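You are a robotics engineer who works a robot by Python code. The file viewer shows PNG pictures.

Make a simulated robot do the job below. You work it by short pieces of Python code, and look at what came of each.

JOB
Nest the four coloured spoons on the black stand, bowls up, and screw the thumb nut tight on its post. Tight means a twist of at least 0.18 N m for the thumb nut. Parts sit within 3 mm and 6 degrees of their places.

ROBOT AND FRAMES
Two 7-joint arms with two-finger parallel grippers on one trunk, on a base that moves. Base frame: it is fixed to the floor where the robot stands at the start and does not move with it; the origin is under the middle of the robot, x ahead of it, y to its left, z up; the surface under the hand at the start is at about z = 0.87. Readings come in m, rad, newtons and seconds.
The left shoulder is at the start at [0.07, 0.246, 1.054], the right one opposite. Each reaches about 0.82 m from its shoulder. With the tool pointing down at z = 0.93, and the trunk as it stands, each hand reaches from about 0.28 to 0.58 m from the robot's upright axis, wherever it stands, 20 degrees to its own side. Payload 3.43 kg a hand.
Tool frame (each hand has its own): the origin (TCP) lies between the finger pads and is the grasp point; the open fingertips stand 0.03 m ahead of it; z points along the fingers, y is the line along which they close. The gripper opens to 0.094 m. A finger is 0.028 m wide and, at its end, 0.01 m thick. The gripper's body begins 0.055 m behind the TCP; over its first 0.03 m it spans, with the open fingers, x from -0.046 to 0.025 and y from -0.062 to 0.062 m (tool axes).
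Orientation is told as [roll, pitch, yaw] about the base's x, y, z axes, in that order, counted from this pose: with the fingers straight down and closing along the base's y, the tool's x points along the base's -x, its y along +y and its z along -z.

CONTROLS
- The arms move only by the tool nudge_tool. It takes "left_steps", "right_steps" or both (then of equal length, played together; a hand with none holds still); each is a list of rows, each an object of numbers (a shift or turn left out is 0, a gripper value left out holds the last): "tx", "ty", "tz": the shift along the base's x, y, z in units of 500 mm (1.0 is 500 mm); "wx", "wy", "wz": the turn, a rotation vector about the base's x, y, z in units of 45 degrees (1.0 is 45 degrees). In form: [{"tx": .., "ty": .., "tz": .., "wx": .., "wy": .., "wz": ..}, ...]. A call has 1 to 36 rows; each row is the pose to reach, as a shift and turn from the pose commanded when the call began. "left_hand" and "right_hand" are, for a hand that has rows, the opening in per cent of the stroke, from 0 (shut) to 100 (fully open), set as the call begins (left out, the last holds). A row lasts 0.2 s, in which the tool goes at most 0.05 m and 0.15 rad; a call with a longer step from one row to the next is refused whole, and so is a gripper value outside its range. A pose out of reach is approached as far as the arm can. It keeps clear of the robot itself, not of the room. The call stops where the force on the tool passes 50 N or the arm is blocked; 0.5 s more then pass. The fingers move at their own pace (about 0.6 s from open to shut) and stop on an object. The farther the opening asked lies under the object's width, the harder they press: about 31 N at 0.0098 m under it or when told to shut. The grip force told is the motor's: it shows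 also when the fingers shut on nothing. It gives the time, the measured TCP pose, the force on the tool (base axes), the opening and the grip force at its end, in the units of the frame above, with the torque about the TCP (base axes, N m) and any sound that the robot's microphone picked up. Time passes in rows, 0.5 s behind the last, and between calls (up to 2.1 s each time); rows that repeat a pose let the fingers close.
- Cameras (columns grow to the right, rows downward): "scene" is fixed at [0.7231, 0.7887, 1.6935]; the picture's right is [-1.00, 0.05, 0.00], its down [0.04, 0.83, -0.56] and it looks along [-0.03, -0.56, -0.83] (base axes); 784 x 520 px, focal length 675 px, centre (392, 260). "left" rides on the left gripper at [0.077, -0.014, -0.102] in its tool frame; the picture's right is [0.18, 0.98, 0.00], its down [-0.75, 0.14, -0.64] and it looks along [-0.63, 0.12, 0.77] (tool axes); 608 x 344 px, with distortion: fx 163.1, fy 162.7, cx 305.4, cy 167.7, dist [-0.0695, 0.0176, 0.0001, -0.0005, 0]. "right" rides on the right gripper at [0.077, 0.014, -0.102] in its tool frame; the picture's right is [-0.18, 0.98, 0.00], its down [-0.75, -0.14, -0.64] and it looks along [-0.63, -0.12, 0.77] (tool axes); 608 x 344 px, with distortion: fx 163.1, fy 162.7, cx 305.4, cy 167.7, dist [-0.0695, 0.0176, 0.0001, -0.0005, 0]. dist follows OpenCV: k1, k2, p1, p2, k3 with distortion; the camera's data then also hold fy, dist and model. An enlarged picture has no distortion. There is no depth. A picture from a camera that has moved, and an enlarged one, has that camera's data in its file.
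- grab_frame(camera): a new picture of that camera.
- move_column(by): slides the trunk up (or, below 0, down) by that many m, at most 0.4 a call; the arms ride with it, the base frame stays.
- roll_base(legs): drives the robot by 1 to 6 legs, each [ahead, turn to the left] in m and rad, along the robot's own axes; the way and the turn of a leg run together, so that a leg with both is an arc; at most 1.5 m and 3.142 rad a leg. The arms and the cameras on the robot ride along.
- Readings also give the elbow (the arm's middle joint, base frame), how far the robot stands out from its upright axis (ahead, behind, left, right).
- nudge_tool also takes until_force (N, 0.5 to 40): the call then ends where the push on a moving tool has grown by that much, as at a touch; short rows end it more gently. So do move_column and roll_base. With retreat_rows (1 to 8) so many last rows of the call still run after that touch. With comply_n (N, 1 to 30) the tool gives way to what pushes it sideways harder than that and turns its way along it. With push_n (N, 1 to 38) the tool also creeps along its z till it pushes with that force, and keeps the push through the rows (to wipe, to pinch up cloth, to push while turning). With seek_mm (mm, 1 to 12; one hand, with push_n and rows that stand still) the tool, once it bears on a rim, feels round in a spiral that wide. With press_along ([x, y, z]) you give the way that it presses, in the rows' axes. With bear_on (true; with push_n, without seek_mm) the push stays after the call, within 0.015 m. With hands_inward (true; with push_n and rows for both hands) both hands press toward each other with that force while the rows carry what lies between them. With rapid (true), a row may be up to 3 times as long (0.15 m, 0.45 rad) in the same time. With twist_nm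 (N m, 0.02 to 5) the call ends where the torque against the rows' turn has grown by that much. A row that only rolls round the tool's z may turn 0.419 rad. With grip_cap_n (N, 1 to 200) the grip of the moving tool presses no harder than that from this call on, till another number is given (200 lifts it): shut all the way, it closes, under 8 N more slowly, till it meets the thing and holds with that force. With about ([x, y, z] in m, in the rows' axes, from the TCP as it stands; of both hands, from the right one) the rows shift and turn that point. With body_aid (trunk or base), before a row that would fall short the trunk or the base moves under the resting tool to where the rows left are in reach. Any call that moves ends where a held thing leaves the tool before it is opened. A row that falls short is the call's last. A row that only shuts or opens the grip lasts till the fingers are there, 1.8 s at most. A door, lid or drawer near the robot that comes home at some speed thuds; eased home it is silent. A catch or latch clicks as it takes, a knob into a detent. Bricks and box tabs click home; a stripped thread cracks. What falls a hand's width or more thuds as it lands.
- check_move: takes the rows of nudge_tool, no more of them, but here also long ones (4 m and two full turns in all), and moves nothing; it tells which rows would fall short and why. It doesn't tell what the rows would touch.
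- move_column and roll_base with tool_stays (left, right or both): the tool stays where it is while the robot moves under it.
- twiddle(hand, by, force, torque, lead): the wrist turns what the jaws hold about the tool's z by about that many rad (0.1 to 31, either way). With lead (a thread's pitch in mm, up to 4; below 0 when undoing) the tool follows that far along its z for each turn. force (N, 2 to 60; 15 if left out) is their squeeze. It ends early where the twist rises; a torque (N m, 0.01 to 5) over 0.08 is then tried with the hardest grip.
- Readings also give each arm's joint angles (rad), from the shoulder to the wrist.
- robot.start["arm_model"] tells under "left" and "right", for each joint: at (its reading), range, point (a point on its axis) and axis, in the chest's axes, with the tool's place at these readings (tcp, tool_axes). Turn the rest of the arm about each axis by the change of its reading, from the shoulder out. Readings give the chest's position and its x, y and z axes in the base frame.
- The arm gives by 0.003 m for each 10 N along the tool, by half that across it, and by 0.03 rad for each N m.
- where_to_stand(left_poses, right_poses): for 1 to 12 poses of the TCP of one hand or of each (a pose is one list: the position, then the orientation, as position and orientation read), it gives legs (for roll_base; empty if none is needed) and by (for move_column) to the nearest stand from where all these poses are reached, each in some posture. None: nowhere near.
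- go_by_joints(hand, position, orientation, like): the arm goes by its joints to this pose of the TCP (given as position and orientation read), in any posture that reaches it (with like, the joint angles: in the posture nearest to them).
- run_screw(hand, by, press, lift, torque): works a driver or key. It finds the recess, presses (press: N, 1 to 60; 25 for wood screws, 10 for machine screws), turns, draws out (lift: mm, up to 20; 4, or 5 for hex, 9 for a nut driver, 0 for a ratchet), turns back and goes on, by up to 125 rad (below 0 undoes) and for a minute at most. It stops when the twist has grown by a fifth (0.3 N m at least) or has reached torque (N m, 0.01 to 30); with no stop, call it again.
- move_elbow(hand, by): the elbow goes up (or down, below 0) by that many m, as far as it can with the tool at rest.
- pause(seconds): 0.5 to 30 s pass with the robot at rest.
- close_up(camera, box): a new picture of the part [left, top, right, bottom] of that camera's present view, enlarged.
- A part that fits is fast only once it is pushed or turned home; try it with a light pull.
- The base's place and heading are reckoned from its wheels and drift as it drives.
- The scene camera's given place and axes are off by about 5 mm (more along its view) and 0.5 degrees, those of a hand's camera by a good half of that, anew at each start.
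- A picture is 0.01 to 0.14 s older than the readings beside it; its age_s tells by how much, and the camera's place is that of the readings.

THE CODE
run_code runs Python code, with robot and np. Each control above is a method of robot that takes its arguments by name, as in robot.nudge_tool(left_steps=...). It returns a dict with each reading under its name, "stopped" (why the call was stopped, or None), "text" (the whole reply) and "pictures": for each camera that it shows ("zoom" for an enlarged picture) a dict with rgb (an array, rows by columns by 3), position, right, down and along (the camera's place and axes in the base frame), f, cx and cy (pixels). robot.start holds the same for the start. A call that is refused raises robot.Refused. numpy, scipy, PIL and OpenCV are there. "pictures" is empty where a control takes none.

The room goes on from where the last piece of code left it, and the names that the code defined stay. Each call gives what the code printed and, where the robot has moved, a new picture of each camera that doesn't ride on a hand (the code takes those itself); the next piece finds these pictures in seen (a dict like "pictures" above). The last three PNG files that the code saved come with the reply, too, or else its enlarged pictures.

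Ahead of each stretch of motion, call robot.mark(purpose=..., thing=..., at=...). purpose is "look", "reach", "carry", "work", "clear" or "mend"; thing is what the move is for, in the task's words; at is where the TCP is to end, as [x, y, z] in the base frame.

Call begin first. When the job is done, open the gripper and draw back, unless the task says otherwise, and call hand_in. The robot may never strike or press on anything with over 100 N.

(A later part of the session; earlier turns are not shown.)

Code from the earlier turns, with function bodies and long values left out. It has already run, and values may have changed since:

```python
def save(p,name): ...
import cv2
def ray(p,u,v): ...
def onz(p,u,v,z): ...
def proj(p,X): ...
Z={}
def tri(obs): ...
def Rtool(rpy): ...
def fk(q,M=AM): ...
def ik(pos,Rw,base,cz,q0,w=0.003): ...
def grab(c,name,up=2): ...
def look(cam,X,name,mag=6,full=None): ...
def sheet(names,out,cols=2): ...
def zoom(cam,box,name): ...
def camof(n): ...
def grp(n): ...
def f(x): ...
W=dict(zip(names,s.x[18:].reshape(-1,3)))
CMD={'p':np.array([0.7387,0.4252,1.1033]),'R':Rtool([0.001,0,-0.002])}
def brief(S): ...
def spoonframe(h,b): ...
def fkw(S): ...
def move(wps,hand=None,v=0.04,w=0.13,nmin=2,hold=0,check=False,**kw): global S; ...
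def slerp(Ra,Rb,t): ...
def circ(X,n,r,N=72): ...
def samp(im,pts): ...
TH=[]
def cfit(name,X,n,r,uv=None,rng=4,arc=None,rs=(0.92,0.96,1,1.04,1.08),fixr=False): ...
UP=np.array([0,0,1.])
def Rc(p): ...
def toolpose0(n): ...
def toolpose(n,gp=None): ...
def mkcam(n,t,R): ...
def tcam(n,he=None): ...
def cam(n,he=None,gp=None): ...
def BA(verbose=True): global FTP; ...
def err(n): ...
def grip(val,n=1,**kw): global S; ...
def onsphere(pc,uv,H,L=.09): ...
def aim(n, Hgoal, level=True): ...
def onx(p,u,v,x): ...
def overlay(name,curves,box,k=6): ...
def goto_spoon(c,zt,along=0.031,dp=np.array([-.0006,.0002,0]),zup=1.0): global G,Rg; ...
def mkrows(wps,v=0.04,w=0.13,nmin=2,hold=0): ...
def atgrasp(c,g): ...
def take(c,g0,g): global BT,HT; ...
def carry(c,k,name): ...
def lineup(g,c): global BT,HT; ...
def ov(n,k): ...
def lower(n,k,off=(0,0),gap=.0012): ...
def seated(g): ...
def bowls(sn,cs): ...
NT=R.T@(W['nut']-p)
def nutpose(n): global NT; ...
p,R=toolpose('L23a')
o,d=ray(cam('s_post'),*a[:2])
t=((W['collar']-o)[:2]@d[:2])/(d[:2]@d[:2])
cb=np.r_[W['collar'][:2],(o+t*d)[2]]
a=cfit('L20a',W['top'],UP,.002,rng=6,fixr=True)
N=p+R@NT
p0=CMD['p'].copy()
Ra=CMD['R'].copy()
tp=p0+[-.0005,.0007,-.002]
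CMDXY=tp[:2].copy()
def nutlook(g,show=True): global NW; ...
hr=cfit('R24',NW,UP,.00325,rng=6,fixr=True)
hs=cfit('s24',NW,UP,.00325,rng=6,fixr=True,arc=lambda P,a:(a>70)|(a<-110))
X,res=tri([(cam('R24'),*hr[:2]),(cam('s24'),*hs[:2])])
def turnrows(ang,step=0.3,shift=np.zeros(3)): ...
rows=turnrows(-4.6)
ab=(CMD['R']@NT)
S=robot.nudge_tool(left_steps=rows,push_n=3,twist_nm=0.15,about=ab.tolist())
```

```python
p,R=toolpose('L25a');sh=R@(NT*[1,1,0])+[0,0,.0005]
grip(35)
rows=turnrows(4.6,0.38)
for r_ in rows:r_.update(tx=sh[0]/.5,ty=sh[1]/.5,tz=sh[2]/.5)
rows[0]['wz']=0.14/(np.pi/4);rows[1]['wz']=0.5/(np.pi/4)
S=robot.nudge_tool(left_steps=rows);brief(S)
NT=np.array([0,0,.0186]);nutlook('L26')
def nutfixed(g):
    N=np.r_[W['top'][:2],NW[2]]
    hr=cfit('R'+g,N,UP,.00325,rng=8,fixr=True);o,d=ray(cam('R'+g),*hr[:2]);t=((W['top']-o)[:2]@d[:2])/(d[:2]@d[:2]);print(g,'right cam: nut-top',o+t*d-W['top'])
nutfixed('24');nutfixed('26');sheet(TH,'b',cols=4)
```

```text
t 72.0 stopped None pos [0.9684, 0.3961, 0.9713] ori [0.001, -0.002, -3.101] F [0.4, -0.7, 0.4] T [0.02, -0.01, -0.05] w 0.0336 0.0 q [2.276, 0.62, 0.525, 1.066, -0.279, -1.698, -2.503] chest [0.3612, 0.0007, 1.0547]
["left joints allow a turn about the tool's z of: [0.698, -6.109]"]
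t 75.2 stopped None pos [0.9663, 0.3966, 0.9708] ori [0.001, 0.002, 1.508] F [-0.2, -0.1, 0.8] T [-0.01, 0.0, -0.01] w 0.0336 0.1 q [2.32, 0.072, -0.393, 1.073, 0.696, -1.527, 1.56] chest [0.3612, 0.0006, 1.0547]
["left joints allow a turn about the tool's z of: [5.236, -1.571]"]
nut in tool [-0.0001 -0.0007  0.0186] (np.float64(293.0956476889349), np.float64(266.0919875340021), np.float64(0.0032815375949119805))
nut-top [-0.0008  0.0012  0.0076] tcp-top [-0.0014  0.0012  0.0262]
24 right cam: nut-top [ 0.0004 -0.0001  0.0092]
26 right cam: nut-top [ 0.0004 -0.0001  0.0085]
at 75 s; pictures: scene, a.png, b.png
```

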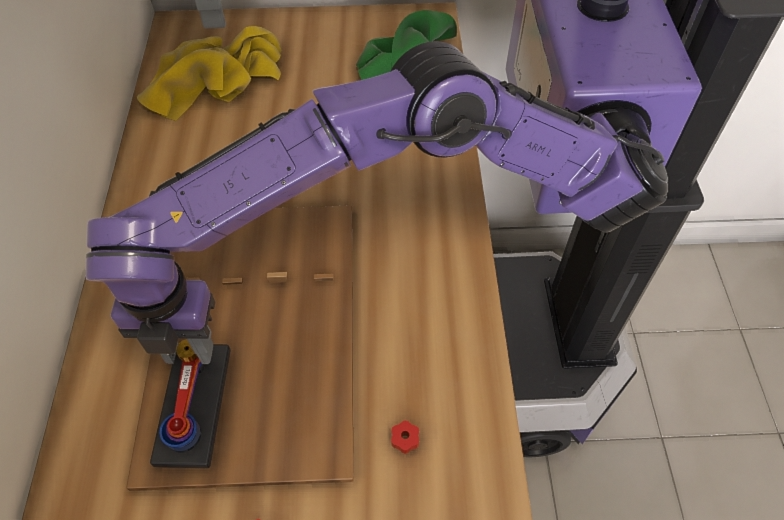

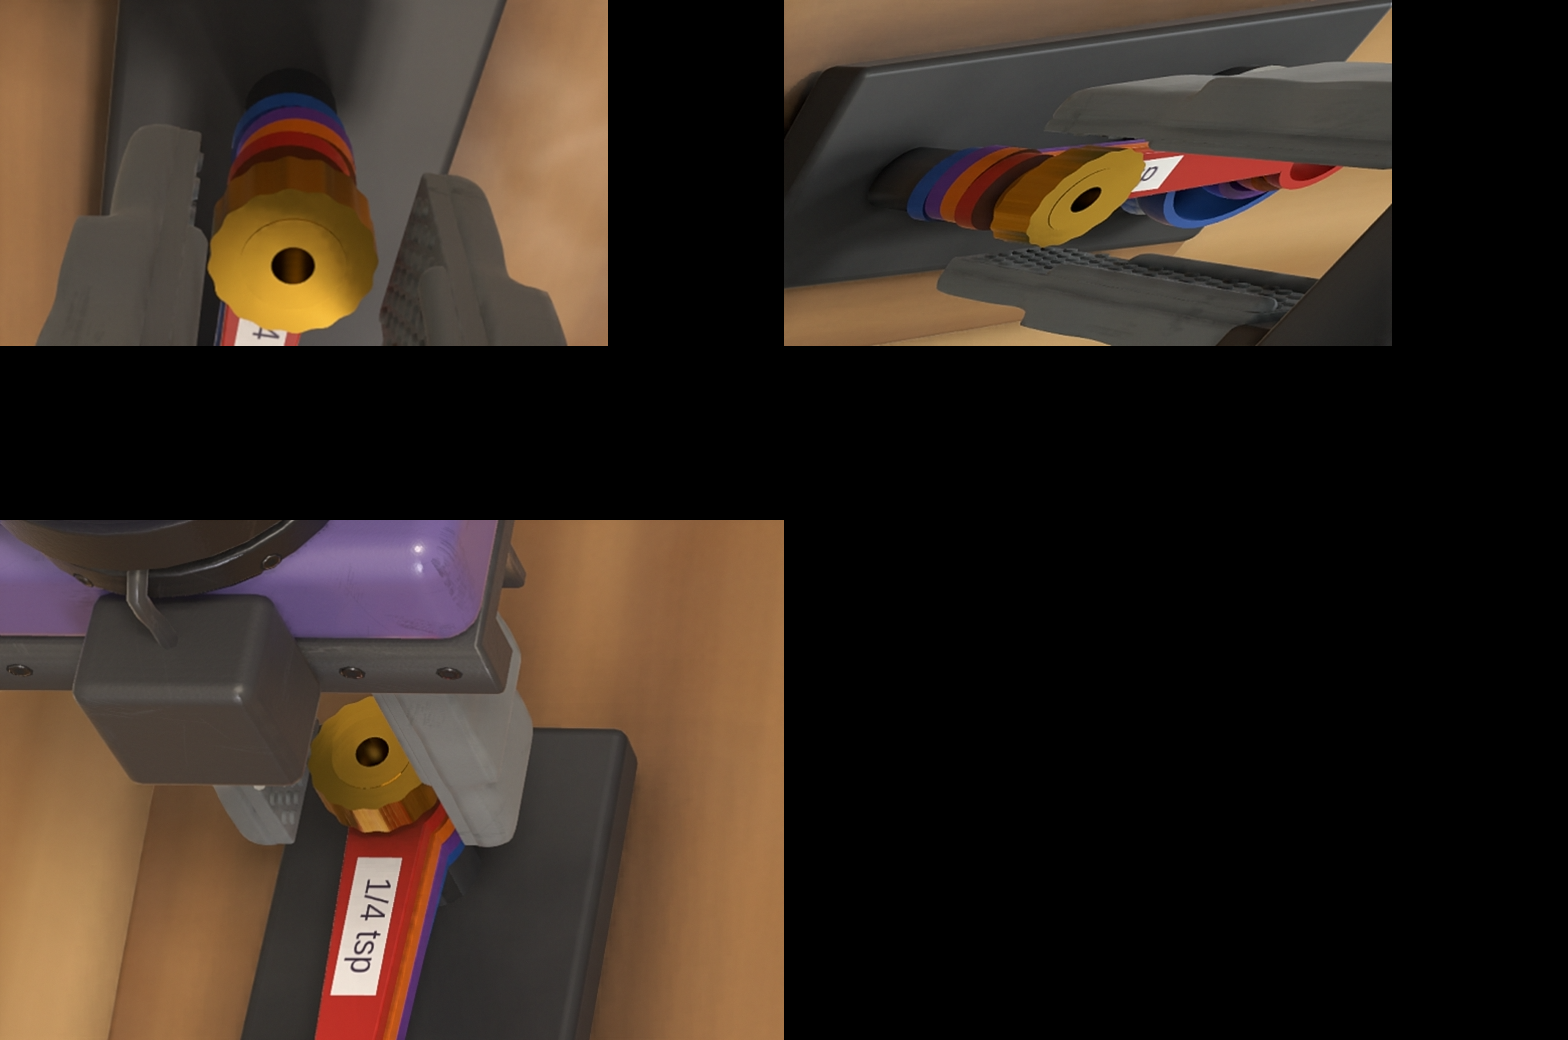

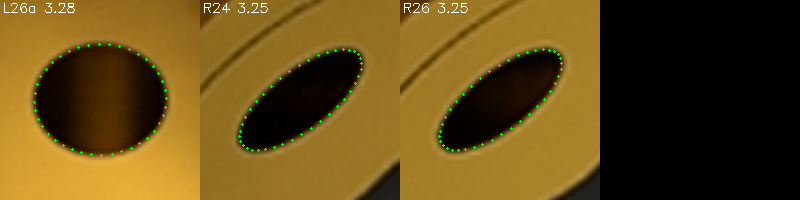

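```python
robot.mark(purpose='work',thing='thumb nut',at=[0.968,0.395,0.968])
S=robot.twiddle(hand='left',by=23,force=15,torque=0.26,lead=1.0);brief(S)
nutlook('L27');zoom('scene',[120,385,250,471],'s27b');sheet(['L27a','R27','s27','s27b'],'a')
```

```text
t 131.1 stopped the twist at the wrist rose to the torque asked for pos [0.9685, 0.3947, 0.9649] ori [-0.003, 0.003, 0.92] F [0.0, 0.2, 0.2] T [0.0, 0.0, -0.03] w 0.039 0.0 q [2.328, 0.098, -0.344, 1.084, 0.632, -1.499, 0.99] chest [0.3613, 0.0006, 1.0547]
['fingers rolled: 21.468', 'strokes: 10', 'stopped: the twist at the wrist rose to the torque asked for']
nut in tool [-0.002   0.0004  0.0186] (np.float64(297.7232089415243), np.float64(277.3300908794036), np.float64(0.0032951170410955885))
nut-top [0.0002 0.001  0.0024] tcp-top [-0.0007 -0.0007  0.021 ]
at 131 s; pictures: scene, a.png
```

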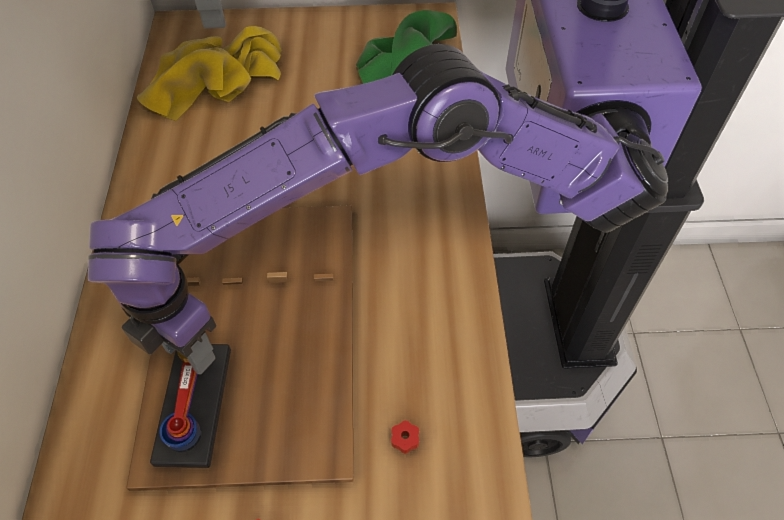

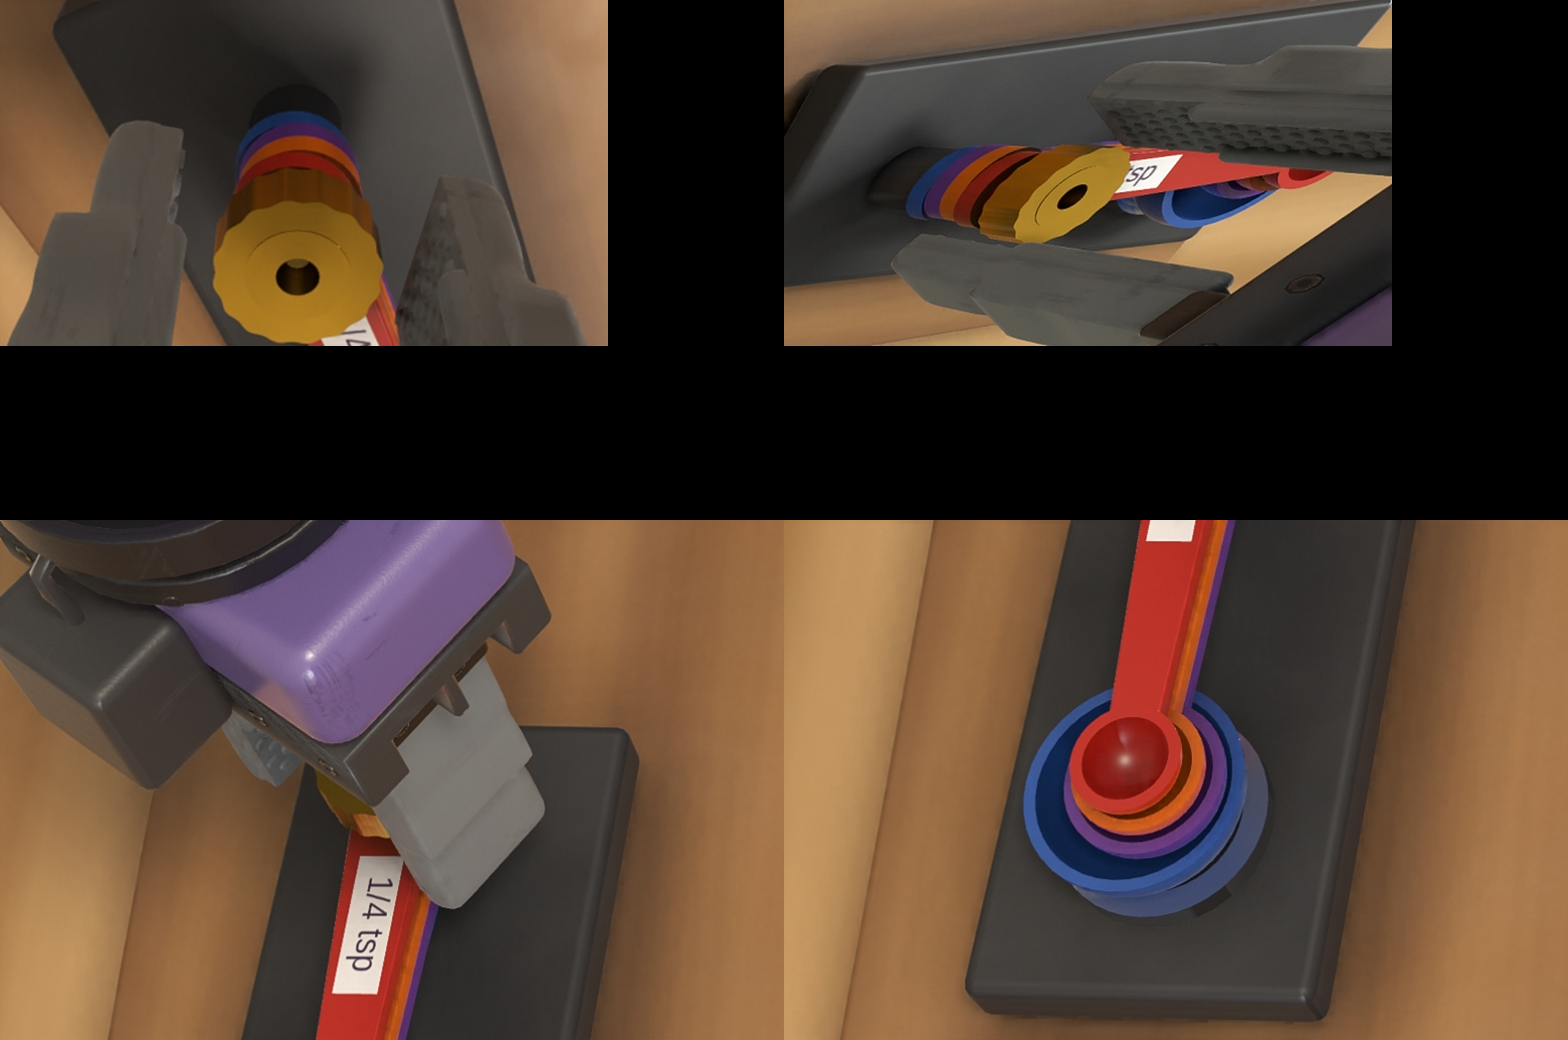

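```python
TH.clear();NW=W['top']+[0,0,.0055];nutfixed('27');bowls('s27b','bpor')
def shift(a,b,box):
    x0,y0,x1,y1=box;A=cv2.cvtColor(Z[a]['rgb'],cv2.COLOR_RGB2GRAY).astype(np.float32)[y0:y1,x0:x1];B=cv2.cvtColor(Z[b]['rgb'],cv2.COLOR_RGB2GRAY).astype(np.float32)[y0:y1,x0:x1]
    _,M_=cv2.findTransformECC(A,B,np.eye(2,3,dtype=np.float32),cv2.MOTION_TRANSLATION);c=np.array([(x0+x1)/2,(y0+y1)/2]);return (onz(cam(b),*(c+M_[:,2]),.899)-onz(cam(a),*c,.899))*1e3
print('far corner',shift('s26','s27',(590,185,660,260)),'near corners',shift('s21b','s27b',(160,430,230,510)),shift('s21b','s27b',(500,440,570,515)))
print(S['text'])
zoom('right',[520,50,571,79],'R27b');sheet(['R27b']+TH[:1],'a')
```

```text
27 right cam: nut-top [ 0.0002 -0.      0.0048]
s27b b [ 1.6109 -1.2128]
s27b p [-1.7869 -0.6351]
s27b o [-1.7774 -0.5466]
s27b r [-0.9274 -0.6494]
far corner [-0.37   -0.3683  0.    ] near corners [ 0.006  -0.6307  0.    ] [ 0.0194 -0.315   0.    ]
clock: 131.1
left_position: [0.9685, 0.3947, 0.9649]
left_orientation: [-0.003, 0.003, 0.92]
left_contact_force: [0.0, 0.2, 0.2]
left_mean force: [-0.03, -0.32, 0.34]
left_torque: [0.0, 0.0, -0.03]
left_width: 0.039
left_gripper_force: 0.0
left_joint angles: [2.328, 0.098, -0.344, 1.084, 0.632, -1.499, 0.99]
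left_elbow: [0.6598, 0.2856, 1.2326]
right_position: [0.9282, -0.028, 1.1692]
right_orientation: [0.0, -0.001, -0.003]
right_contact_force: [-0.1, -0.2, -0.2]
right_mean force: [0.17, -0.1, -0.06]
right_torque: [-0.02, 0.01, 0.0]
right_width: 0.094
right_gripper_force: 0.1
right_joint angles: [2.325, -0.255, 0.511, 0.408, 0.716, -2.436, 1.396]
right_elbow: [0.652, -0.1604, 1.2251]
trunk travel left (down, up): [-0.634, 0.206]
robot x, y, heading: [0.3627, -0.0029, -0.002]
stands out: [0.659, 0.272, 0.452, 0.312]
chest position: [0.3613, 0.0006, 1.0547]
chest axes: [[1.0, -0.0012, -0.0002], [0.0012, 1.0, -0.0001], [0.0002, 0.0001, 1.0]]
fingers rolled: 21.468
strokes: 10
stopped: the twist at the wrist rose to the torque asked for
at 131 s; pictures: a.png
```

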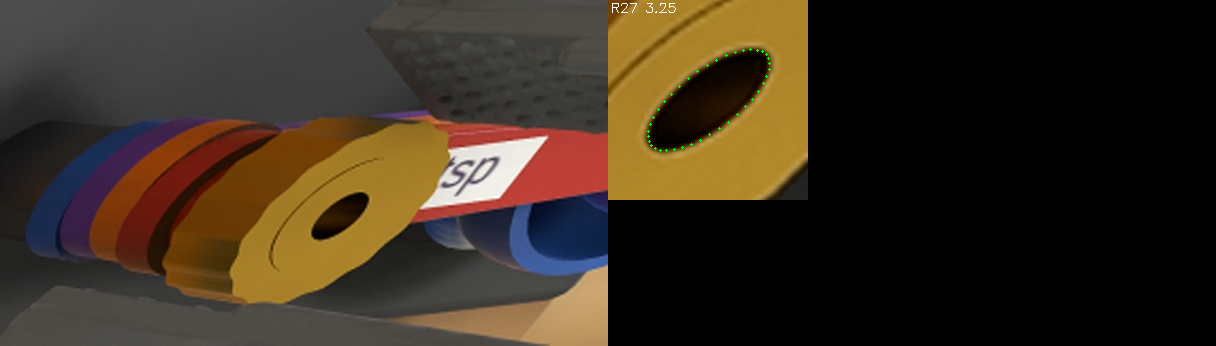

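```python
CMD['p']=toolpose('L27a')[0].copy();CMD['R']=toolpose('L27a')[1].copy()
robot.mark(purpose='work',thing='thumb nut',at=(CMD['p']+[0,0,.003]).tolist())
move([(CMD['p']+[0,0,.003],CMD['R'])],hand=32,nmin=1)
grip(0)
rows=[dict(wz=-0.015*k/(np.pi/4)) for k in range(1,21)]
S=robot.nudge_tool(left_steps=rows,twist_nm=0.24);brief(S)
zoom('scene',[125,310,255,396],'s28');zoom('scene',[120,385,250,471],'s28b');zoom('left',[258,105,358,162],'L28a');zoom('right',[505,35,607,92],'R28')
print('far corner',shift('s27','s28',(590,185,660,260)),'near corners',shift('s27b','s28b',(160,430,230,510)),shift('s27b','s28b',(500,440,570,515)))
sheet(['L27a','L28a','R27','R28'],'a')
```

```text
t 132.1 stopped None pos [0.968, 0.3945, 0.97] ori [-0.003, 0.003, 0.923] F [0.3, 0.7, 1.4] T [0.0, 0.03, 0.01] w 0.0298 0.0 q [2.334, 0.098, -0.344, 1.084, 0.634, -1.508, 0.995] chest [0.3613, 0.0005, 1.0547]
["left joints allow a turn about the tool's z of: [4.712, -2.094]"]
cmd [0.9674 0.3944 0.9687] [-0.0031  0.0036  0.9215] fk [0.9661 0.3944 0.9688] 1
t 132.7 stopped None pos [0.9681, 0.3949, 0.9697] ori [-0.003, 0.003, 0.923] F [0.6, 0.9, -0.5] T [0.02, 0.04, 0.03] w 0.0237 31.2 q [2.334, 0.098, -0.344, 1.082, 0.634, -1.506, 0.995] chest [0.3612, 0.0006, 1.0547]
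["left joints allow a turn about the tool's z of: [4.712, -2.094]"]
t 133.9 stopped stopped in row 4 (left hand): the torque grew by the amount asked; the commanded pose is now the measured one pos [0.9669, 0.3942, 0.969] ori [-0.004, 0.005, 0.898] F [-1.4, -0.1, -0.3] T [-0.02, 0.03, -0.13] w 0.0237 30.9 q [2.332, 0.101, -0.339, 1.079, 0.628, -1.51, 0.974] chest [0.3611, 0.0006, 1.0547]
["left joints allow a turn about the tool's z of: [4.712, -2.094]", 'stopped in row 4 (left hand): the torque grew by the amount asked; the commanded pose is now the measured one']
far corner [-0.0514  0.005   0.    ] near corners [-0.0005 -0.0238  0.    ] [-0.0019 -0.0176 -0.    ]
at 134 s; pictures: scene, a.png
```

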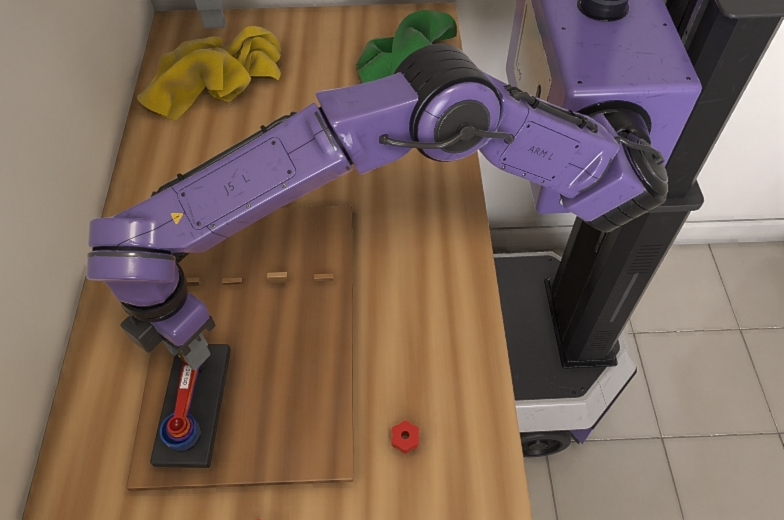

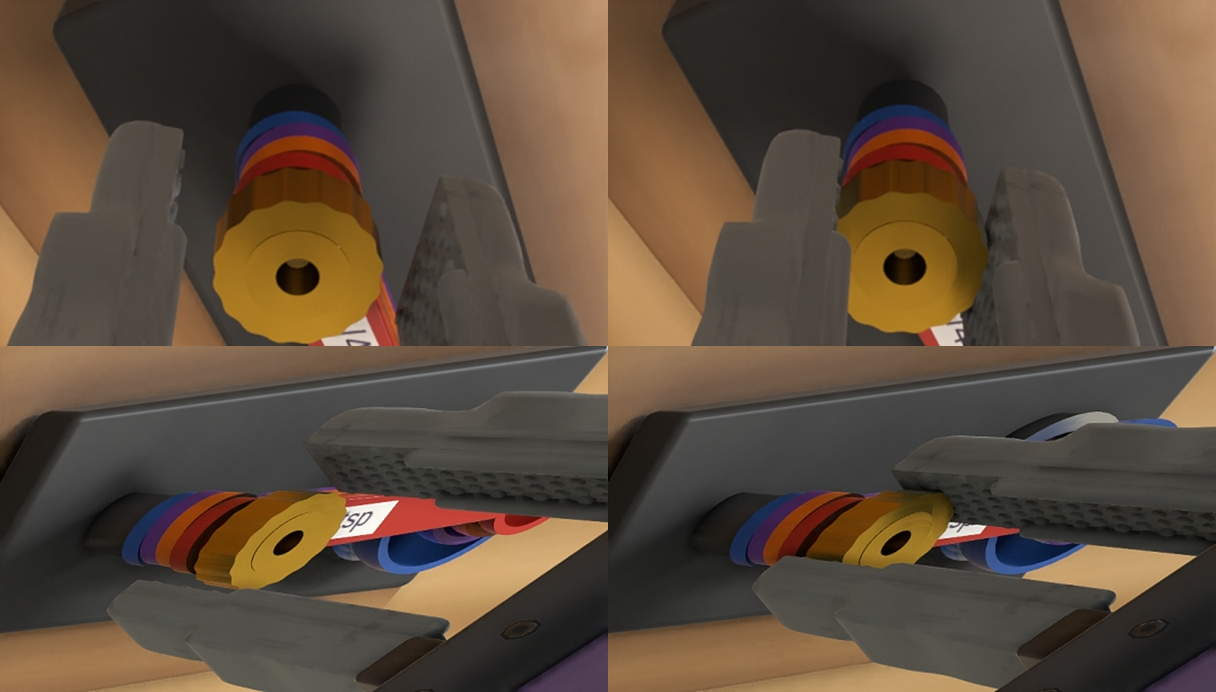

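```python
CMD['p']=np.array(S['left_position']);CMD['R']=Rtool(S['left_orientation']);p0=CMD['p'].copy()
end=p0+[-.09,-.02,.11]
wp=[(p0+[0,0,.035],CMD['R']),(end,CMD['R'])];rows,_=mkrows(wp);assert 'every row' in robot.check_move(left_steps=rows)['text']
robot.mark(purpose='clear',thing='thumb nut',at=end.tolist())
grip(50);move(wp)
zoom('scene',[130,335,290,460],'s29');zoom('scene',[120,385,250,471],'s29b');zoom('right',[505,20,607,78],'R29');look('left',(W['top']+W['ring'])/2,'L29a',mag=4.5)
TH.clear();bowls('s29b','bpor');nutfixed('29');print('stand moved',shift('s21b','s29b',(160,430,230,510)),shift('s21b','s29b',(500,440,570,515)))
sheet(['s29','s29b','R29','L29a'],'a')
```

```text
t 134.4 stopped None pos [0.9672, 0.3944, 0.9687] ori [-0.004, 0.005, 0.906] F [-0.1, 1.1, 0.2] T [0.03, 0.03, -0.02] w 0.0468 0.1 q [2.332, 0.101, -0.34, 1.079, 0.63, -1.51, 0.981] chest [0.3613, 0.0006, 1.0547]
["left joints allow a turn about the tool's z of: [4.712, -2.094]"]
t 136.4 stopped None pos [0.8772, 0.3754, 1.0797] ori [-0.001, 0.003, 0.907] F [0.1, 1.2, -0.4] T [0.01, -0.02, 0.03] w 0.0468 0.2 q [2.758, 0.01, -0.365, 1.422, 0.616, -1.621, 1.019] chest [0.3612, 0.0006, 1.0547]
["left joints allow a turn about the tool's z of: [5.585, -2.094]"]
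cmd [0.8769 0.3742 1.079 ] [-0.004  0.005  0.898] fk [0.8776 0.3749 1.0789] 8
s29b b [ 1.6375 -1.2131]
s29b p [-1.7904 -0.6584]
s29b o [-1.7775 -0.5706]
s29b r [-0.9374 -0.6865]
29 right cam: nut-top [ 0.0004 -0.0001  0.0048]
stand moved [ 0.0044 -0.6413  0.    ] [ 0.0056 -0.3291  0.    ]
at 136 s; pictures: scene, a.png
```

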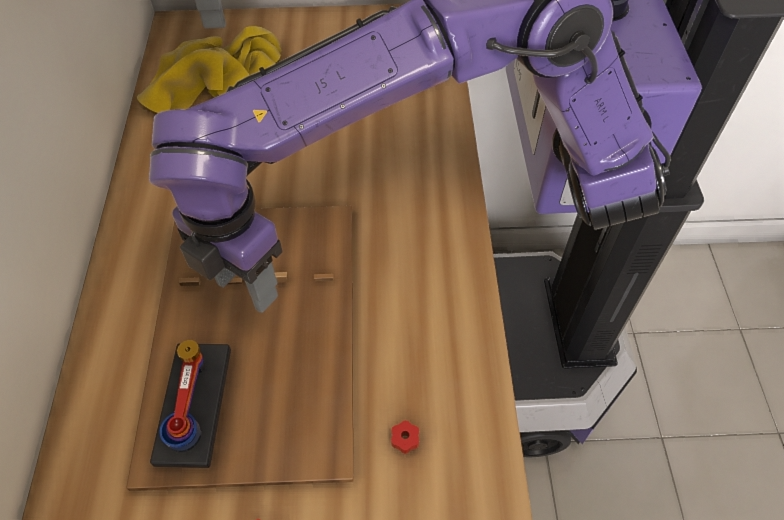

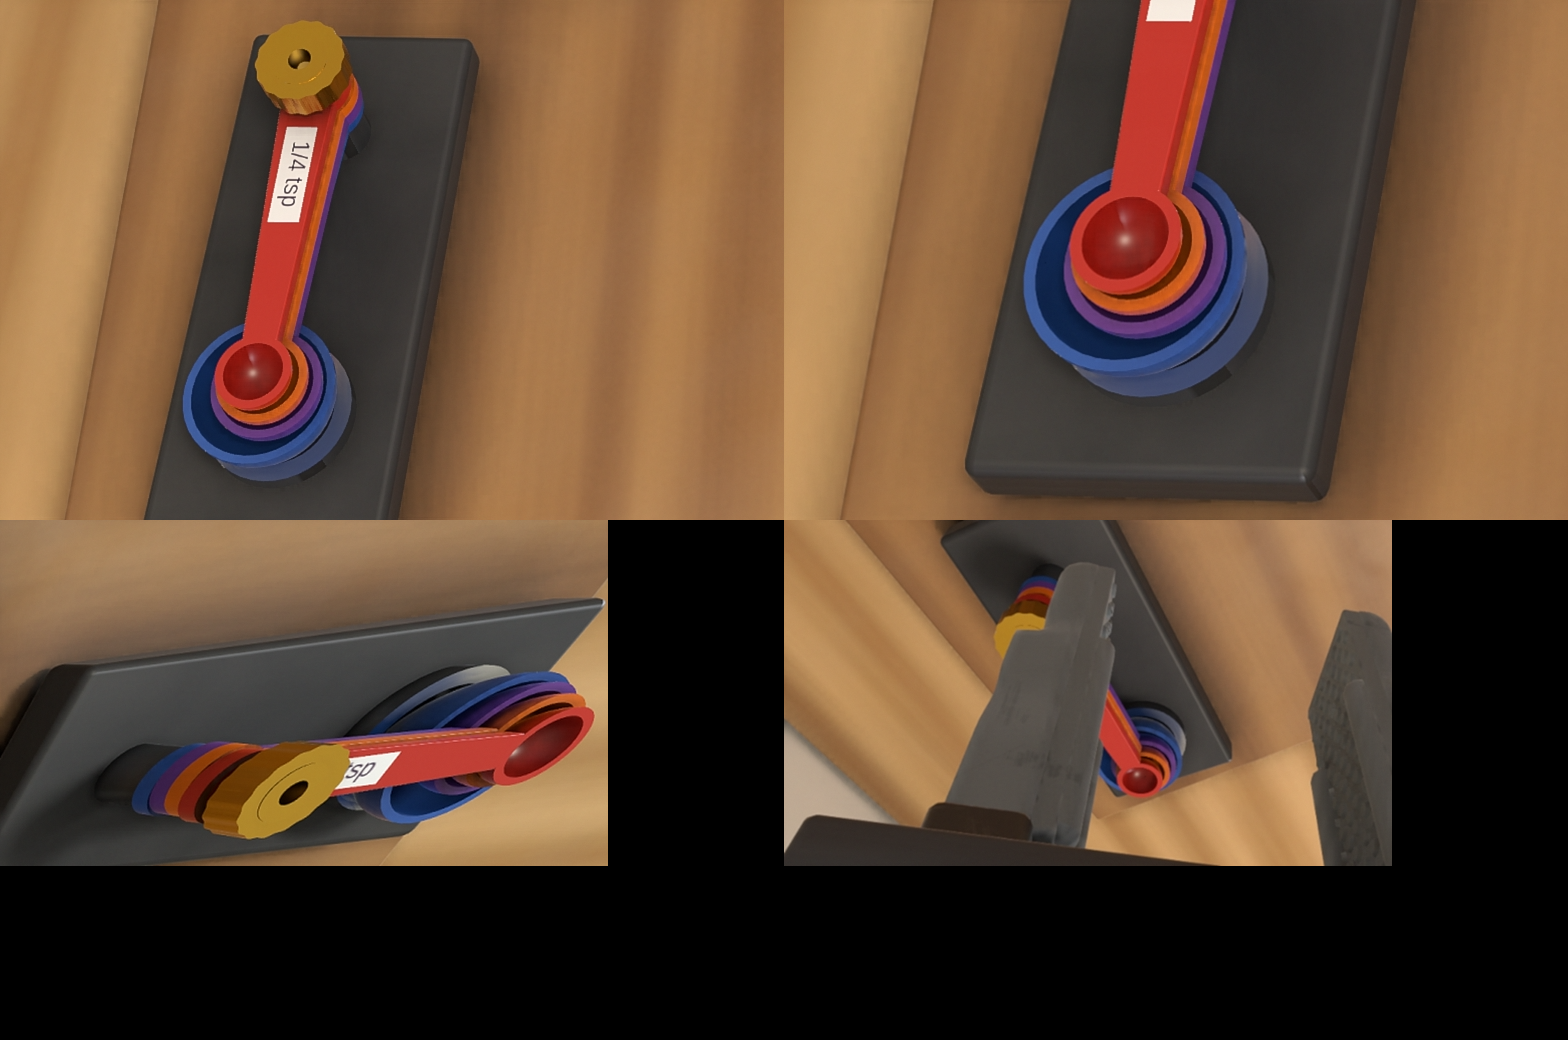

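Request:
hand_in()

```text
Handed in.
```

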